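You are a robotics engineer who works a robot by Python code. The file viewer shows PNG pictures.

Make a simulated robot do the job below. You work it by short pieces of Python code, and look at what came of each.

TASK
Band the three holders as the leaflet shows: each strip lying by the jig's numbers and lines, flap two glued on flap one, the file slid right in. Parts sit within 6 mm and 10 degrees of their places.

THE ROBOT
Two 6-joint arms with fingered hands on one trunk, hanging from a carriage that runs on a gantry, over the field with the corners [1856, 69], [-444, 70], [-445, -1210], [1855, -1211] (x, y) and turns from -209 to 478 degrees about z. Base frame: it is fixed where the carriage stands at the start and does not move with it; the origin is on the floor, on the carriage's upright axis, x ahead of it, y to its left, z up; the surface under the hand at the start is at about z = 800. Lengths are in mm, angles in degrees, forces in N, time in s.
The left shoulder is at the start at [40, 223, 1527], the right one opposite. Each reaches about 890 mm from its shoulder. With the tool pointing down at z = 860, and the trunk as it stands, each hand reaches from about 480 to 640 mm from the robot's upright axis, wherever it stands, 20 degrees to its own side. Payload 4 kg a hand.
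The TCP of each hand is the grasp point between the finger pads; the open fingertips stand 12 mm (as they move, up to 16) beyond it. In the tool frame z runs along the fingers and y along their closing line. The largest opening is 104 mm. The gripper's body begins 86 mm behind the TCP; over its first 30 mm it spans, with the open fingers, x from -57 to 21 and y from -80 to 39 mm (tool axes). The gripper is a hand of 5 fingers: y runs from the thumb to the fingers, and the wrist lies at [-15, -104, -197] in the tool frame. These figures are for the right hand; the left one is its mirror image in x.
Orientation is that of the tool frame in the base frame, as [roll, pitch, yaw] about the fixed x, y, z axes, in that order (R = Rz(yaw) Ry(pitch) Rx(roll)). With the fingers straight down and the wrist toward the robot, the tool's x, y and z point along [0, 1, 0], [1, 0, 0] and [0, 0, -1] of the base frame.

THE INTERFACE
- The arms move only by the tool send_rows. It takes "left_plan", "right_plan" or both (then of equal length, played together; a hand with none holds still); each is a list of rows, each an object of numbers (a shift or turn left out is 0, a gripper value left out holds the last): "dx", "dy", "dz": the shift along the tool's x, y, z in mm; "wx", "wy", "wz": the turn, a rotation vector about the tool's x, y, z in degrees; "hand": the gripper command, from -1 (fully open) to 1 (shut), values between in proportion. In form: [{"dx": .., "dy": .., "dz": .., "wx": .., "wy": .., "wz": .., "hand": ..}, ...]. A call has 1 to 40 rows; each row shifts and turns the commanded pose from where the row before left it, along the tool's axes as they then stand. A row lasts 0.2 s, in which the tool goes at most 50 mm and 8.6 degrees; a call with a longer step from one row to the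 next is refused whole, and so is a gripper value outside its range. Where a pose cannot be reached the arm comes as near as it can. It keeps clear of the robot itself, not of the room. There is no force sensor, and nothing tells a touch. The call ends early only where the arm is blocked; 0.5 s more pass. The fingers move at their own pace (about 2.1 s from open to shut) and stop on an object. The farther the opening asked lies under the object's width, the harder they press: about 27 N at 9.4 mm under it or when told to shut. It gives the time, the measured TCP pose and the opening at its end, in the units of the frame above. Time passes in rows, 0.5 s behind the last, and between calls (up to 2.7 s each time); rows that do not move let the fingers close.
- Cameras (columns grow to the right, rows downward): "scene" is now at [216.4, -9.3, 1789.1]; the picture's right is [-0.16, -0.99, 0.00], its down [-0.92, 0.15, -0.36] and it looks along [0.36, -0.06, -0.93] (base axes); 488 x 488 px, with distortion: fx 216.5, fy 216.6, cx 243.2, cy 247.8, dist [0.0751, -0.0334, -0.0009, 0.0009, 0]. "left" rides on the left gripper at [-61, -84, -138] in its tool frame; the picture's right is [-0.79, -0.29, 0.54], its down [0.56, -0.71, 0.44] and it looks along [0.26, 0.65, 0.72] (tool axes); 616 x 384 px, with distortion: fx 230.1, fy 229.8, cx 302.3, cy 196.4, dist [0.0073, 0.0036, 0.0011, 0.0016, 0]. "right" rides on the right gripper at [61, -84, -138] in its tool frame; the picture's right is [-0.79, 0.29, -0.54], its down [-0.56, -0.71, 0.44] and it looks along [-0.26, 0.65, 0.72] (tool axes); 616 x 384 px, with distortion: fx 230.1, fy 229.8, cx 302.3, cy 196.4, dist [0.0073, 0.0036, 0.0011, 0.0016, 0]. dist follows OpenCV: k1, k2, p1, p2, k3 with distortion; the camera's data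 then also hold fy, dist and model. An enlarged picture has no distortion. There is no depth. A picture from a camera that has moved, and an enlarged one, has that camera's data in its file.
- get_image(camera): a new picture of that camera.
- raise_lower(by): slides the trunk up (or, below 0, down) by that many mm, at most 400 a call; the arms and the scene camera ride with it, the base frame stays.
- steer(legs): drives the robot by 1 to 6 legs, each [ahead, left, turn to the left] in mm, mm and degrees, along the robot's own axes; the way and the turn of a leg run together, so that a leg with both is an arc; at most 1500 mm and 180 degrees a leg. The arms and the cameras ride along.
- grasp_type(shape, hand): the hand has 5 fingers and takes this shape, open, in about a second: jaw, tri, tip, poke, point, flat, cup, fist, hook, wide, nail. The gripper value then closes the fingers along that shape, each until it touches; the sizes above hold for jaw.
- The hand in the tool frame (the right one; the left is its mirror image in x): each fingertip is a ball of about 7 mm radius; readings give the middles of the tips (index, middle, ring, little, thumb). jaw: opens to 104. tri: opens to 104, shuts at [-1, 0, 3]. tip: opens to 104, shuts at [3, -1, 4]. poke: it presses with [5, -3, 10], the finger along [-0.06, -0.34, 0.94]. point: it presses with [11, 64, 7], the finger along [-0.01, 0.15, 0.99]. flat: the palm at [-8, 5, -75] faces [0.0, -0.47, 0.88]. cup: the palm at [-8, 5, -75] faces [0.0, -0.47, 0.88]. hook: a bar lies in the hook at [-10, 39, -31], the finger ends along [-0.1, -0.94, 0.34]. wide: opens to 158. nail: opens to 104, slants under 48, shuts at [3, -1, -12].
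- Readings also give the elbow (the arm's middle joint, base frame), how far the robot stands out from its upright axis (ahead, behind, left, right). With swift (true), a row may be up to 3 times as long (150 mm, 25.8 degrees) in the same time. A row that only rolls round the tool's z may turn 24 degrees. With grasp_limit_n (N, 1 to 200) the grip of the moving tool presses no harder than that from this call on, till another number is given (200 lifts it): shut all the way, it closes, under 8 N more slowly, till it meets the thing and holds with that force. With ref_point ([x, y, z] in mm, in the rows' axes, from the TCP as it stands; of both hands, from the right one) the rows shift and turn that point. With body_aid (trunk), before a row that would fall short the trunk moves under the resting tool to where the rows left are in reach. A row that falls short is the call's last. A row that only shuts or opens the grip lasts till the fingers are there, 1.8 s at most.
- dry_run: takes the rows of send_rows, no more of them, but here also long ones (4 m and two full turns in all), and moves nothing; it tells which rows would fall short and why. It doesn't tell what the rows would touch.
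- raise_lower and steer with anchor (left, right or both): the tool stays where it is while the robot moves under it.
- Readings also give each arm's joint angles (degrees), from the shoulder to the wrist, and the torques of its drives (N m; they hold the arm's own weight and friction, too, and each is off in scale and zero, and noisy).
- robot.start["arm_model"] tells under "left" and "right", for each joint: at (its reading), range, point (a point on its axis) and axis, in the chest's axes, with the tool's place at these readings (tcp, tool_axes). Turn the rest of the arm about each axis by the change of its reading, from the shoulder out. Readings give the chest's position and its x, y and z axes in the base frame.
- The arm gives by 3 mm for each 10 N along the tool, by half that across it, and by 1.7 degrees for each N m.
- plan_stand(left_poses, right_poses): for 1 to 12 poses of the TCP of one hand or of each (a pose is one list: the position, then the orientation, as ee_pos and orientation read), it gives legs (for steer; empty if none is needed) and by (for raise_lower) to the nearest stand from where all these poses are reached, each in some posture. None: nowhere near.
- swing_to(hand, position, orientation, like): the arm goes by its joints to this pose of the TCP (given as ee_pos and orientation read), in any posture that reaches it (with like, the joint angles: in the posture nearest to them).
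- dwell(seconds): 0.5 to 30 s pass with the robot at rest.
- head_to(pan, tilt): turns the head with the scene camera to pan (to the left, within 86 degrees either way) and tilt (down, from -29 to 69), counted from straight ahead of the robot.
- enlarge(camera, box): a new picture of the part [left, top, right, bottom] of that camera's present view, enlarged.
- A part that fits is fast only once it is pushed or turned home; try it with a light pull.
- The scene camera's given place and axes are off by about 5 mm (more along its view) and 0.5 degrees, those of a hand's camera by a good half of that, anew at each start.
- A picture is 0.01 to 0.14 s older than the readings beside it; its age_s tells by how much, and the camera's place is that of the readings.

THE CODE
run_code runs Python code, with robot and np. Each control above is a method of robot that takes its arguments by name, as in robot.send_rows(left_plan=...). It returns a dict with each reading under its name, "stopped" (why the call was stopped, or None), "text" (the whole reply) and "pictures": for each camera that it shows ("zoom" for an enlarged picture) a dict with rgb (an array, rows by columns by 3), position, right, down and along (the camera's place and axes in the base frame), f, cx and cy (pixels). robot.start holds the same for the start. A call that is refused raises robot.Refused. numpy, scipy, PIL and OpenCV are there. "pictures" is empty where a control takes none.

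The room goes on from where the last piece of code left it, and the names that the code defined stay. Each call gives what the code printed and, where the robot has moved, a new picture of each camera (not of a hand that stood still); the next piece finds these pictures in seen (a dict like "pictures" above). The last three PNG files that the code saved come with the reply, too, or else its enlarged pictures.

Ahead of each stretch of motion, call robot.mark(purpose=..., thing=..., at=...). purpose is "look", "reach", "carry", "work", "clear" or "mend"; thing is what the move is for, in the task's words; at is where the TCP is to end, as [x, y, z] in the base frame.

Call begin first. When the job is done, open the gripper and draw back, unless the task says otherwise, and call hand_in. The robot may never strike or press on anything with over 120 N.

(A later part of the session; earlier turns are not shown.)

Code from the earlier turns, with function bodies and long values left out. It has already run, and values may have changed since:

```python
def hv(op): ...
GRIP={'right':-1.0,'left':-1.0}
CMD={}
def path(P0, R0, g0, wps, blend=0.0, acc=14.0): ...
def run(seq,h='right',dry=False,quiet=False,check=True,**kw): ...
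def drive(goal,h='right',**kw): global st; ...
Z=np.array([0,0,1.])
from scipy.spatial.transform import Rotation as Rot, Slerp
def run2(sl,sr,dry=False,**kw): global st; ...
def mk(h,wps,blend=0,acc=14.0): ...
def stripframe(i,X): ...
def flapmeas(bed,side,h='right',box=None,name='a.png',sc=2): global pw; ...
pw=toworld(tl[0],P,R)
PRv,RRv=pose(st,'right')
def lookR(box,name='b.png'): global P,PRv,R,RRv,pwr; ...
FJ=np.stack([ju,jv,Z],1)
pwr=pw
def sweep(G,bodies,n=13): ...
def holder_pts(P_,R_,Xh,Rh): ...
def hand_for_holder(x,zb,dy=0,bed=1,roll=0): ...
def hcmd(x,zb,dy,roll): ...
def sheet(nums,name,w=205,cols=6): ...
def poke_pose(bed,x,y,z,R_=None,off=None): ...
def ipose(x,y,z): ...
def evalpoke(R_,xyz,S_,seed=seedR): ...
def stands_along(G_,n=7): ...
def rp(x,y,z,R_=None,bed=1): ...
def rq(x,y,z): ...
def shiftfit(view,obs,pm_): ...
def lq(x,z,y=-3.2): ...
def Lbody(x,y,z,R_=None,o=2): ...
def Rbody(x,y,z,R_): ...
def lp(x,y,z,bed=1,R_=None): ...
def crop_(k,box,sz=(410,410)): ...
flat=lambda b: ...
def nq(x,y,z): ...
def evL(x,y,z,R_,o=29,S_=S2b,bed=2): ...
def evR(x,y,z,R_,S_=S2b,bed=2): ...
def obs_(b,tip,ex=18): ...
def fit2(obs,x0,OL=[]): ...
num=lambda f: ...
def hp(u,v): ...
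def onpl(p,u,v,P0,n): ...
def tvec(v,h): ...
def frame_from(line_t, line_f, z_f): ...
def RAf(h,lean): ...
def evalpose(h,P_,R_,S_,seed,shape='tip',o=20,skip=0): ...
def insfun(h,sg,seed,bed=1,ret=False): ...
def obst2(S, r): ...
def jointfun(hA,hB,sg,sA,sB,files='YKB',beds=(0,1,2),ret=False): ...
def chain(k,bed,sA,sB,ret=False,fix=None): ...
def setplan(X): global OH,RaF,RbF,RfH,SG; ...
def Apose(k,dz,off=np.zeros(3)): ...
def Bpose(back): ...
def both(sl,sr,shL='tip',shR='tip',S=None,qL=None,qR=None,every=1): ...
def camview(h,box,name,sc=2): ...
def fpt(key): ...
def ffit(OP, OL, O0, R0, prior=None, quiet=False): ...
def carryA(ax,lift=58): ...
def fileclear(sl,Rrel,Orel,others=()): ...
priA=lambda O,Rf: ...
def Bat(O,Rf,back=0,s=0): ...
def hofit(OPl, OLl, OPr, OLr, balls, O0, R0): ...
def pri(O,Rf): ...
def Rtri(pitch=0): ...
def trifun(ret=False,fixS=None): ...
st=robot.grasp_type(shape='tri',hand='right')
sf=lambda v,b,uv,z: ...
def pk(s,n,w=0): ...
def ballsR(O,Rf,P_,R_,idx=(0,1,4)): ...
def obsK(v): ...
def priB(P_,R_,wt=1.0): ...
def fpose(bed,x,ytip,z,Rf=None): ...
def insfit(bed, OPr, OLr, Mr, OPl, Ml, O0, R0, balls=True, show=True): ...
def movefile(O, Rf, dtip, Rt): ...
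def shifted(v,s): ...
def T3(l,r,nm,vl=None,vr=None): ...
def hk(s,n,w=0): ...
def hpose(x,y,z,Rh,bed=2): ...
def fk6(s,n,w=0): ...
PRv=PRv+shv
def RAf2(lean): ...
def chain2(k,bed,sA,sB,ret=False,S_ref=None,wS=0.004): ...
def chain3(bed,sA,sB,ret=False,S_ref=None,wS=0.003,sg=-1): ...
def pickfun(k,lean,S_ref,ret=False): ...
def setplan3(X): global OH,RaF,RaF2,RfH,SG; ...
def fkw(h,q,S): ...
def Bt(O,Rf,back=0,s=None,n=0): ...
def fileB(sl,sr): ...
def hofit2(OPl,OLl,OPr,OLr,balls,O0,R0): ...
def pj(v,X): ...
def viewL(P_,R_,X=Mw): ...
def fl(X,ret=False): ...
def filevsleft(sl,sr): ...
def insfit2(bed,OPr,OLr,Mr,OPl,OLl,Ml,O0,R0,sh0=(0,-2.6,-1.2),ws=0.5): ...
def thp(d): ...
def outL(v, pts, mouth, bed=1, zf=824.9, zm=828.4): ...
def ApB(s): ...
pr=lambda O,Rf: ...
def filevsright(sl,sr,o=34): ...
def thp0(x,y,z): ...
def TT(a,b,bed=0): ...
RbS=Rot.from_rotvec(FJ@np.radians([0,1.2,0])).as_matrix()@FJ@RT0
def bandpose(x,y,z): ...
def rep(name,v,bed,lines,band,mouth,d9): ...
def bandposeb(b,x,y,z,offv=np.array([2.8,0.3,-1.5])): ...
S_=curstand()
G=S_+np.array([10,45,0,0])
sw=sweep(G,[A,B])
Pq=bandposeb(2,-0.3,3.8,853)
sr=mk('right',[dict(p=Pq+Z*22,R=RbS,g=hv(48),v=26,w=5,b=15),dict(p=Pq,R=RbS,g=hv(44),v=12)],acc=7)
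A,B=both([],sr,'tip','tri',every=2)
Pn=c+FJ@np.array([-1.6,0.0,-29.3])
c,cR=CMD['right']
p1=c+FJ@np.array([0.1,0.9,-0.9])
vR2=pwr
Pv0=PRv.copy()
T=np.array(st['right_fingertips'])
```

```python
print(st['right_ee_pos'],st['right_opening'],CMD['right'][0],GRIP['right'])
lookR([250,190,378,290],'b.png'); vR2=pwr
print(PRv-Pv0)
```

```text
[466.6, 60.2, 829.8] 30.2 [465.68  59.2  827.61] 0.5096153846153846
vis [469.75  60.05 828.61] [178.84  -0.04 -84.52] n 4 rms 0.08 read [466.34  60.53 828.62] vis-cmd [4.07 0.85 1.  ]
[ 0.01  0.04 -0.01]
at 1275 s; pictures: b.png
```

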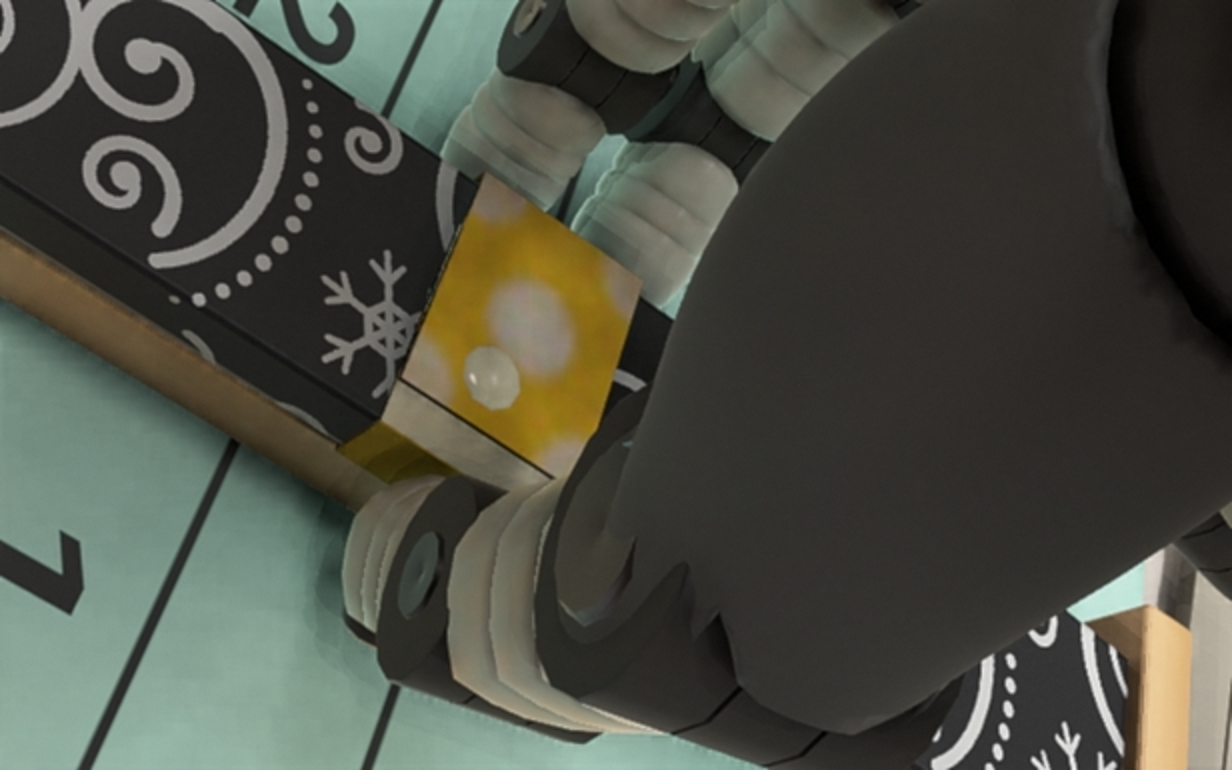

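```python
c,cR=CMD['right']; g=GRIP['right']; p1=c+FJ@np.array([0.1,-2.6,0.1])
robot.mark(purpose='mend',thing='yellow strip',at=p1.round().tolist())
run([(c+(p1-c)*t,cR,g) for t in (0.5,1.0)],'right')
lookR([250,190,378,290],'b.png'); vR2=pwr
print(FJ.T@(PRv-Pv0))
```

```text
stopped: None | t 1275.5 | pos [466.2, 58.9, 829.6] ori [178.9, 0.1, -84.4] open 30.2 tri
   q [20.8, 43.9, 0.0, 66.8, 78.5, -91.2, -85.9] chest [191.6, -565.2, 1288.6] tips [[6.7, 21.6, 4.3], [-10.2, 22.4, 3.5], [-25.8, -6.2, -60.0], [-42.6, -8.4, -66.3], [-0.8, -22.2, 2.8]]
   rows 2 meas-cmd [0.18 2.28 1.89] rot [ 0.11 -0.09  0.17]
vis [469.75  58.15 828.33] [178.8   -0.04 -84.5 ] n 4 rms 0.11 read [466.39  59.18 828.11] vis-cmd [3.73 1.53 0.62]
[-0.17 -1.86 -0.3 ]
at 1276 s; pictures: scene, b.png
```

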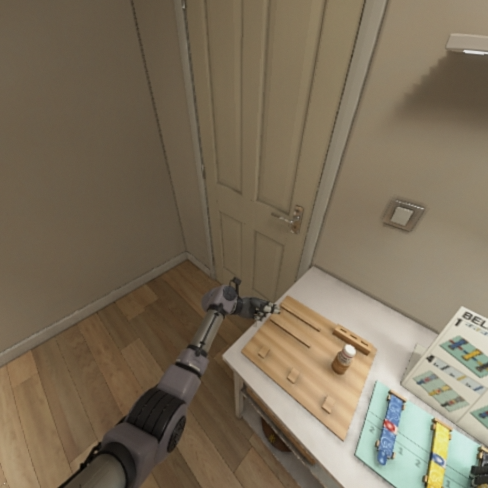

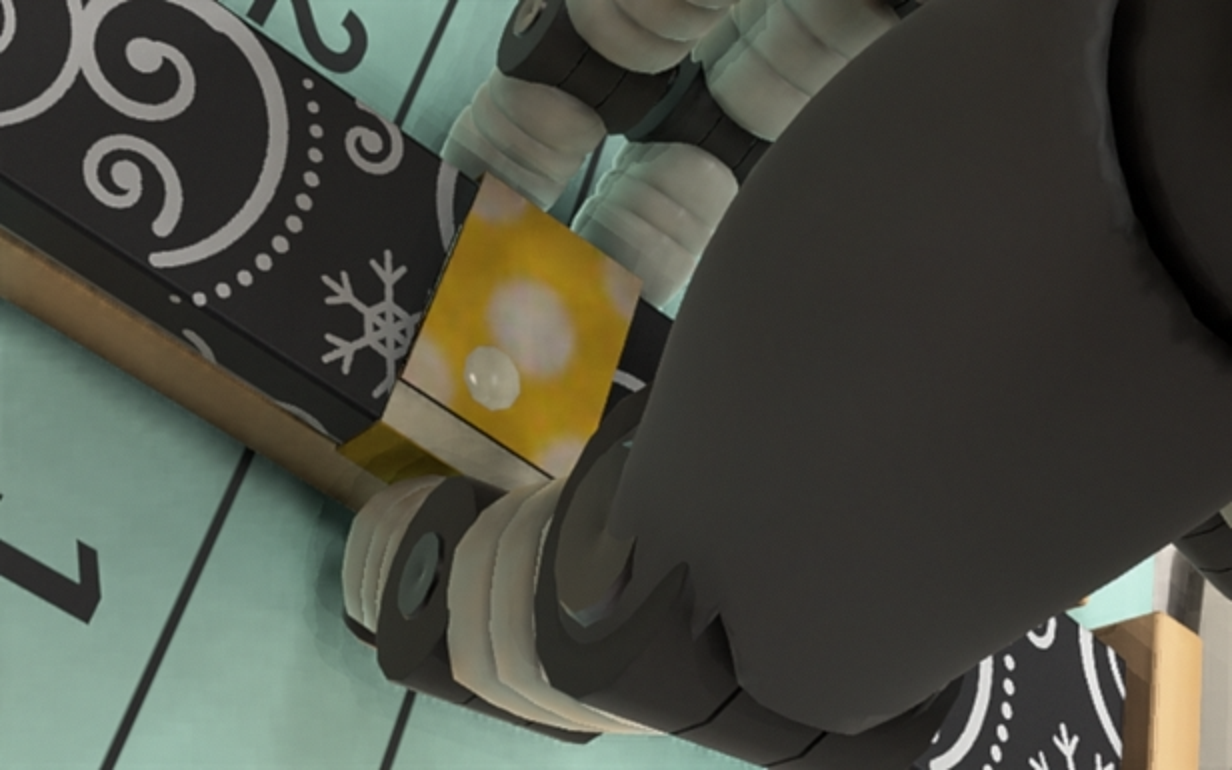

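```python
c,cR=CMD['right']; cL,RL0=CMD['left']
Pf=np.array([470.,20,975]); Rf_=Rot.from_euler('xyz',[-179,8,-80],degrees=True).as_matrix()
sr=[(c,cR,hv(33)),(c,cR,hv(40))]+path(c,cR,hv(40),[dict(p=c+Z*45,g=hv(46),v=14,b=20),dict(p=Pf,R=Rf_,g=-1.0,v=20,w=5)],acc=7)
sl=mk('left',[dict(p=cL+np.array([0,-45,60]),g=-1.0,v=7)],acc=5)
print(len(sl),len(sr))
A,B=both(sl,sr,'tip','tri',every=2)
assert min(A[3],B[3])>5
robot.mark(purpose='clear',thing='yellow strip',at=Pf.round().tolist())
run2(sl,sr)
lookR([60,100,400,384],'b.png'); vR2=pwr
```

```text
12 13
0 cl 456.6 q 13 17 [ 41.  -1.  57.  52. -68.  63.] [ 21.  44.  67.  78. -91. -86.] ob 59.0 -8.0
2 cl 458.5 q 18 17 [ 39.  -0.  62.  51. -70.  66.] [ 20.  44.  69.  79. -91. -85.] ob 70.0 -7.0
4 cl 464.8 q 23 16 [ 37.  -0.  67.  50. -72.  68.] [ 19.  47.  73.  82. -92. -81.] ob 80.0 16.0
6 cl 475.4 q 27 17 [ 36.   0.  71.  50. -74.  70.] [ 16.  51.  80.  86. -91. -77.] ob 90.0 46.0
8 cl 492.9 q 31 19 [ 35.   1.  75.  50. -76.  72.] [ 10.  59.  90.  94. -85. -74.] ob 101.0 83.0
10 cl 511.3 q 31 8 [ 33.   1.  79.  50. -77.  74.] [  3.  70.  97. 103. -77. -73.] ob 111.0 117.0
12 cl 505.6 q 30 1 [ 33.   1.  80.  50. -78.  75.] [ -2.  77. 100. 109. -70. -74.] ob 114.0 132.0
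Traceback (most recent call last):
  File "code734", line 7, in <module>
    assert min(A[3],B[3])>5
           ^^^^^^^^^^^^^^^^
AssertionError
at 1276 s; pictures: none, as the robot has not moved
```

```python
Pf=np.array([420.,35,965])
sr=[(c,cR,hv(33)),(c,cR,hv(40))]+path(c,cR,hv(40),[dict(p=c+Z*45,g=hv(46),v=14,b=20),dict(p=Pf,R=Rf_,g=-1.0,v=20,w=5)],acc=7)
A,B=both(sl,sr,'tip','tri',every=2)
assert min(A[3],B[3])>5
robot.mark(purpose='clear',thing='yellow strip',at=Pf.round().tolist())
run2(sl,sr)
lookR([60,100,400,384],'b.png'); vR2=pwr
```

```text
0 cl 456.6 q 13 17 [ 41.  -1.  57.  52. -68.  63.] [ 21.  44.  67.  78. -91. -86.] ob 59.0 -8.0
2 cl 458.4 q 18 17 [ 39.  -0.  62.  51. -70.  66.] [ 20.  44.  68.  79. -91. -85.] ob 70.0 -7.0
4 cl 464.6 q 23 16 [ 37.  -0.  67.  50. -72.  68.] [ 19.  47.  73.  82. -92. -81.] ob 80.0 16.0
6 cl 472.1 q 27 17 [ 36.   0.  71.  50. -74.  70.] [ 17.  50.  80.  85. -91. -77.] ob 90.0 42.0
8 cl 481.8 q 31 20 [ 35.   1.  75.  50. -76.  72.] [ 13.  54.  90.  88. -88. -72.] ob 101.0 75.0
10 cl 471.5 q 31 20 [ 33.   1.  79.  50. -77.  74.] [ 11.  58.  98.  91. -85. -68.] ob 111.0 105.0
12 cl 457.8 q 30 18 [ 33.   1.  80.  50. -78.  75.] [ 11.  60. 101.  92. -84. -66.] ob 114.0 120.0
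left [-153.3, 5.2, 986.8] meas-cmd [0.6 1.1 0.6] open 97.0 tq [19.08, -0.28, -0.1, 7.56, 0.27, 0.56, -0.13]
right [420.1, 36.1, 966.6] meas-cmd [0.1 1.1 1.6] open 86.7 tq [8.05, 14.29, 0.26, 2.09, -0.1, 0.34, 0.24]
vis [423.45  36.55 965.45] [-179.07    7.57  -80.12] n 5 rms 0.05 read [420.55  36.57 963.69] vis-cmd [3.45 1.55 0.45]
at 1280 s; pictures: scene, right, left, b.png
```

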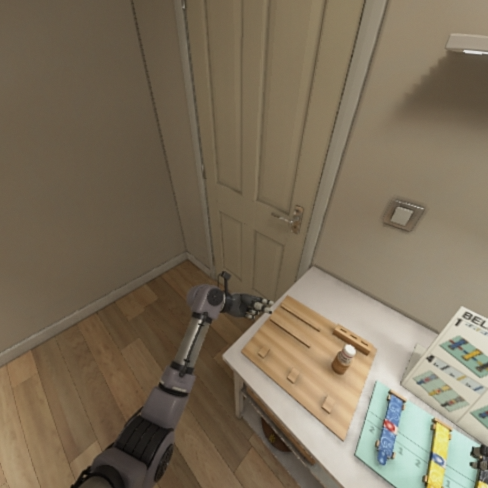

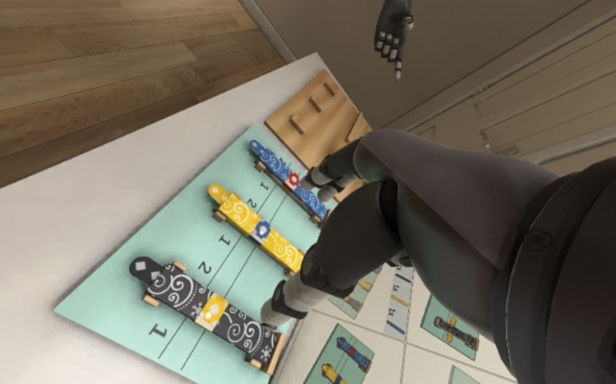

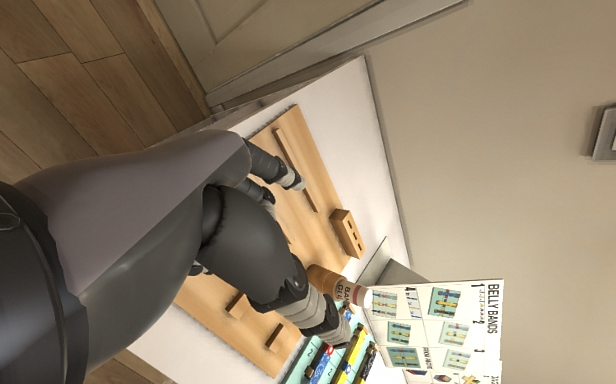

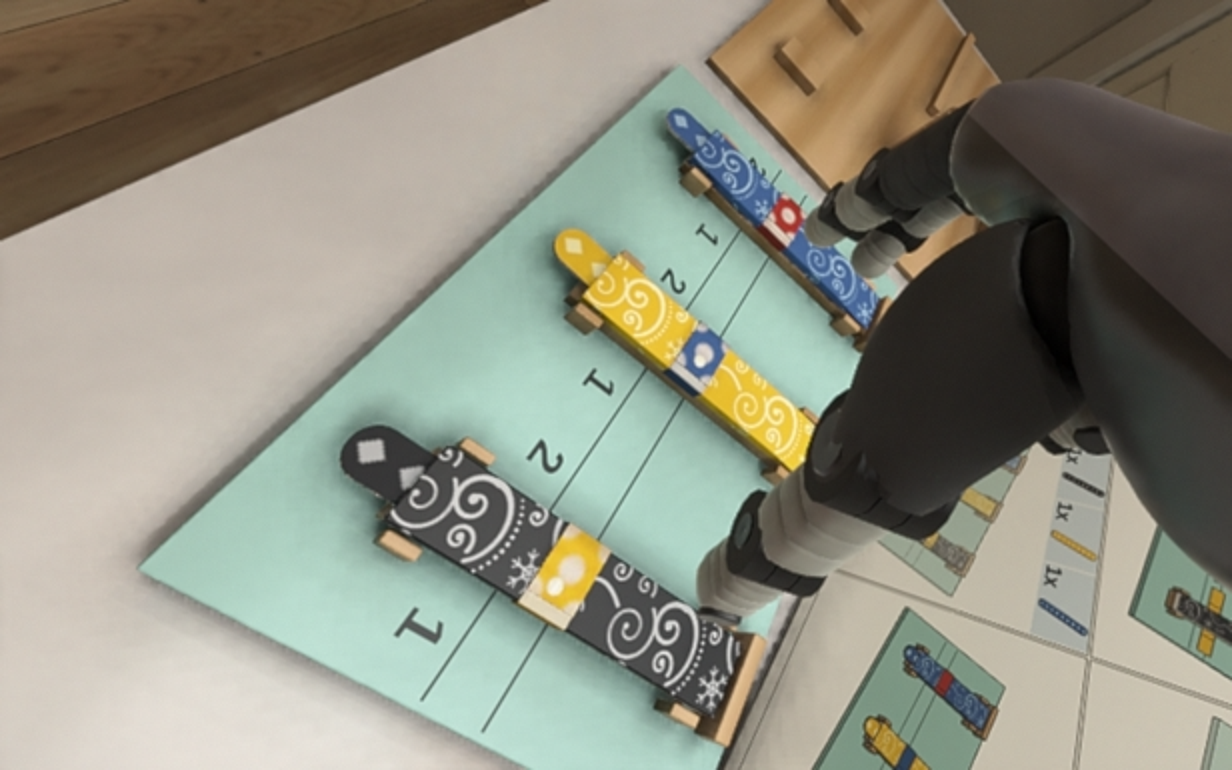

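```python
P,R=PRv,RRv
flapmeas(1,-1,h='right',box=[122,248,252,345],name='c.png',sc=2); w2=pw
flapmeas(1,-1,h='right',box=[200,178,290,255],name='b.png',sc=2); w1=pw
flapmeas(1,-1,h='right',box=[240,135,315,200],name='a.png',sc=2); w0=pw
```

```text
at 1280 s; pictures: c.png, b.png, a.png
```

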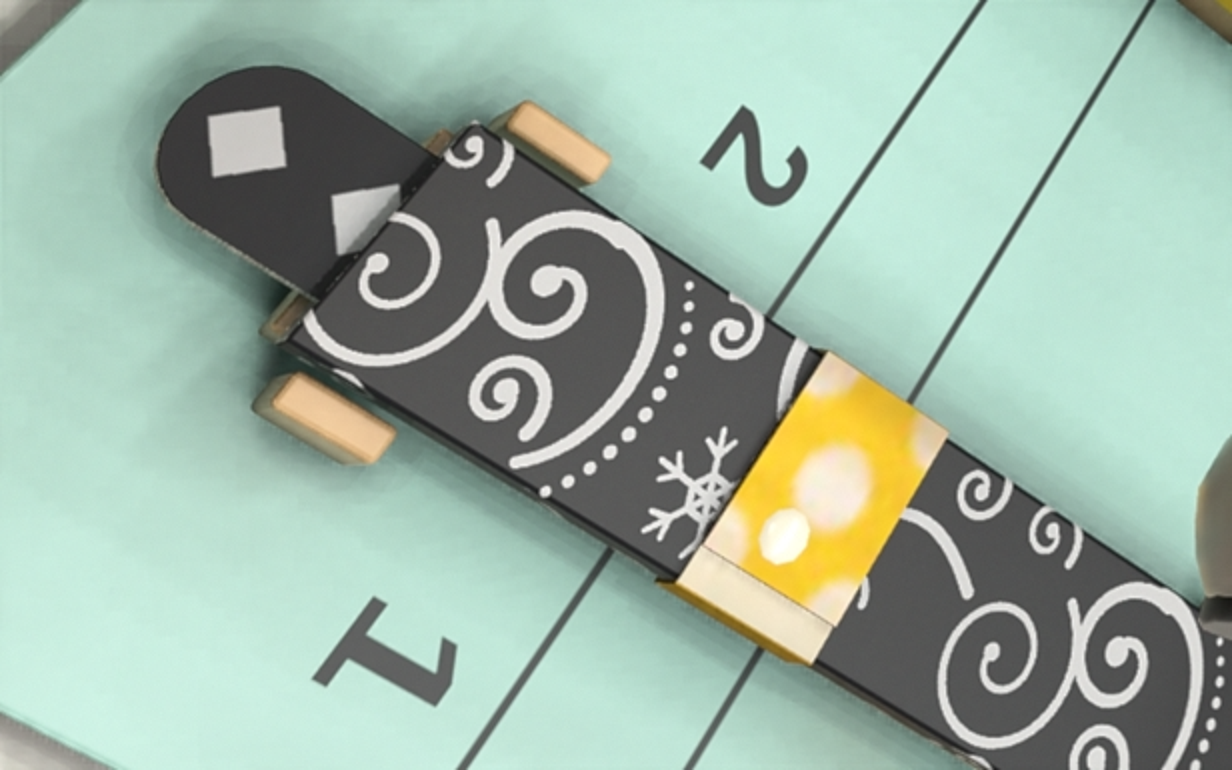

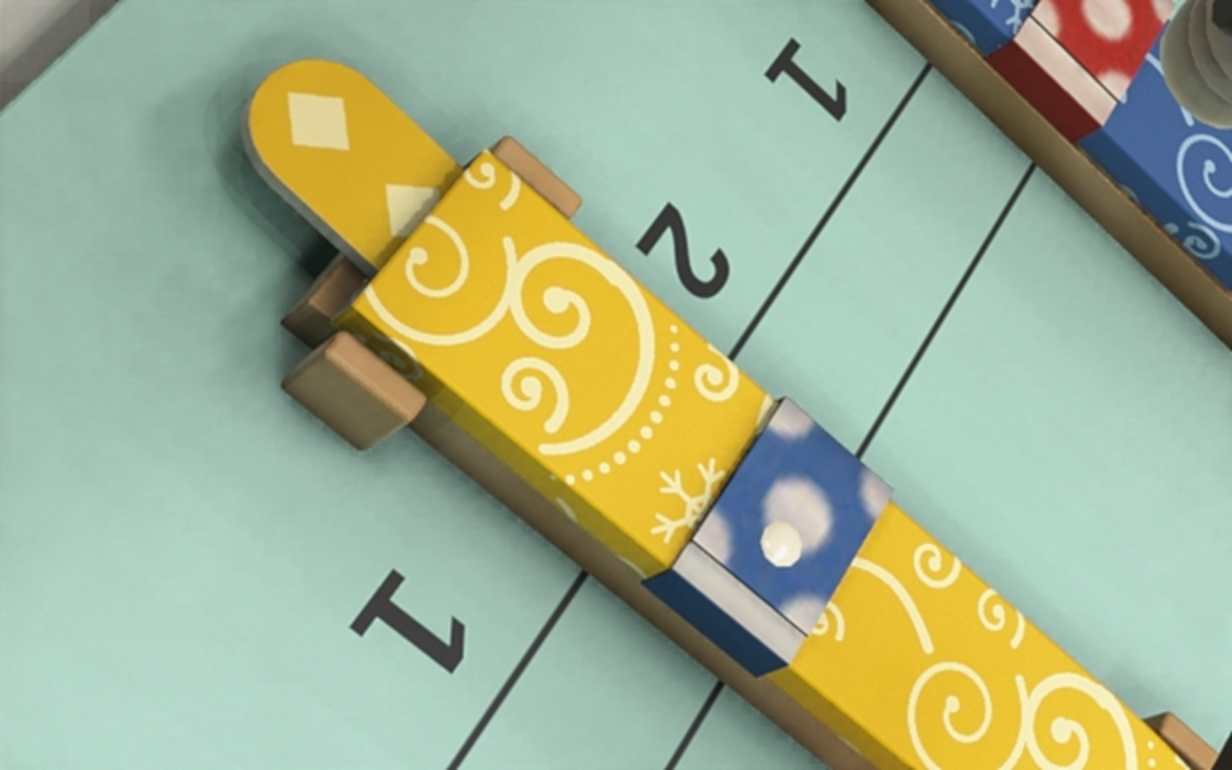

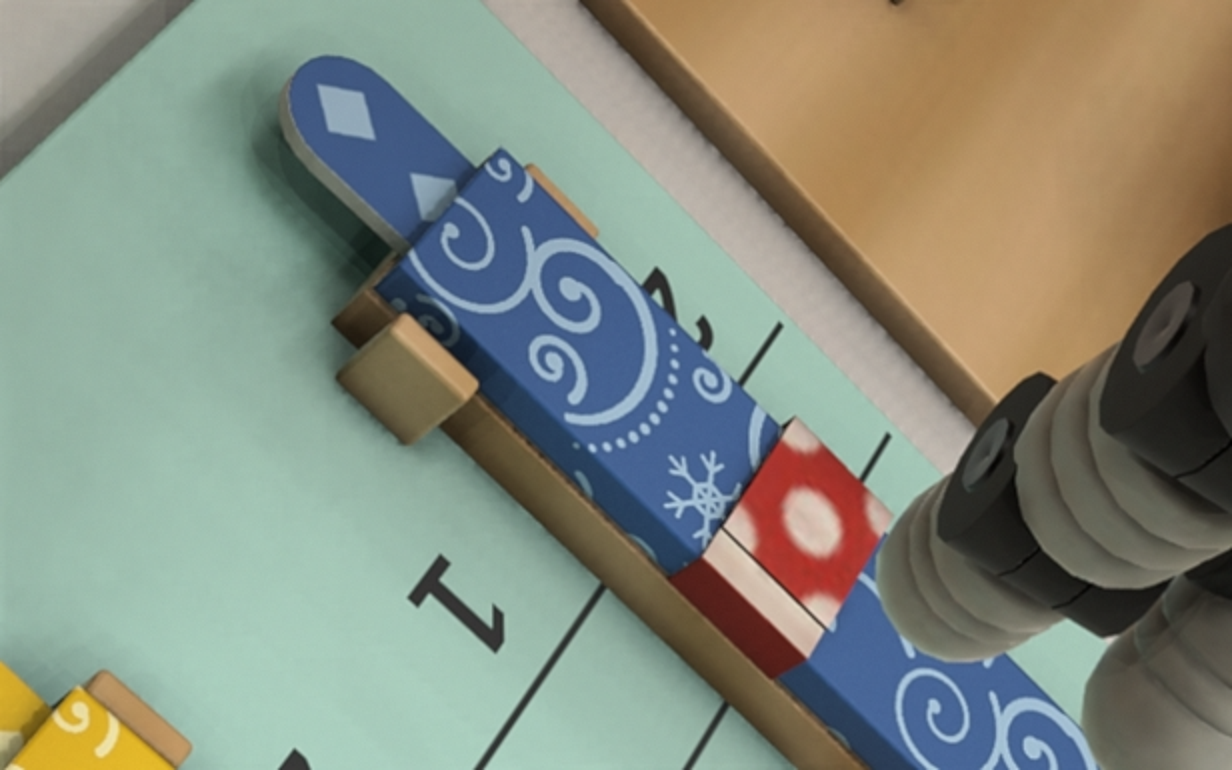

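```python
rep('red/blue',w0,0,[(602,586),(479,767),(780,325),(725,705),(690,767),(888,436)],[((794,417),831.9),((892,516),831.9),((701,557),830.8),((807,660),830.8),((668,577),822.3),((773,679),822.3)],[(501,148),(400,267)],(346,112))
rep('blue/yellow',w1,1,[(585,576),(451,767),(733,356),(929,66),(721,685),(670,767),(860,455),(1033,167)],[((786,397),831.9),((894,493),831.9),((672,567),830.8),((789,665),830.8),((640,580),822.3),((756,677),822.3)],[(488,149),(352,306)],(318,121))
rep('yellow/black',w2,2,[(611,551),(461,767),(772,314),(982,3),(759,649),(689,767),(912,400),(1150,3)],[((828,351),831.9),((949,433),831.9),((676,583),830.8),((812,665),830.8),((655,579),822.3)],[(476,123),(288,341)],(247,141))
```

```text
red/blue lines centre -0.6 band +2.6 band pts [[-17.8, -8.6], [-17.8, 12.2], [14.1, -8.5], [14.1, 12.5], [13.3, -8.5], [13.4, 12.7]] | mouth [ -2.  -64.4] rel lines -63.8 | file out 26.6 file x -3.9
blue/yellow lines centre -0.6 band +2.6 band pts [[-15.5, -8.3], [-15.2, 12.8], [14.9, -8.5], [15.2, 12.6], [14.8, -8.7], [15.2, 12.5]] | mouth [ -1. -61.] rel lines -60.5 | file out 26.5 file x -4.7
yellow/black lines centre -0.6 band +2.7 band pts [[-15.2, -8.5], [-15.1, 12.6], [15.6, -8.3], [15.5, 12.8], [15.4, -8.5]] | mouth [  0.  -63.2] rel lines -62.6 | file out 27.0 file x -0.3
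at 1280 s; pictures: none, as the robot has not moved
```

Request:
hand_in()

```text
Handed in.
```

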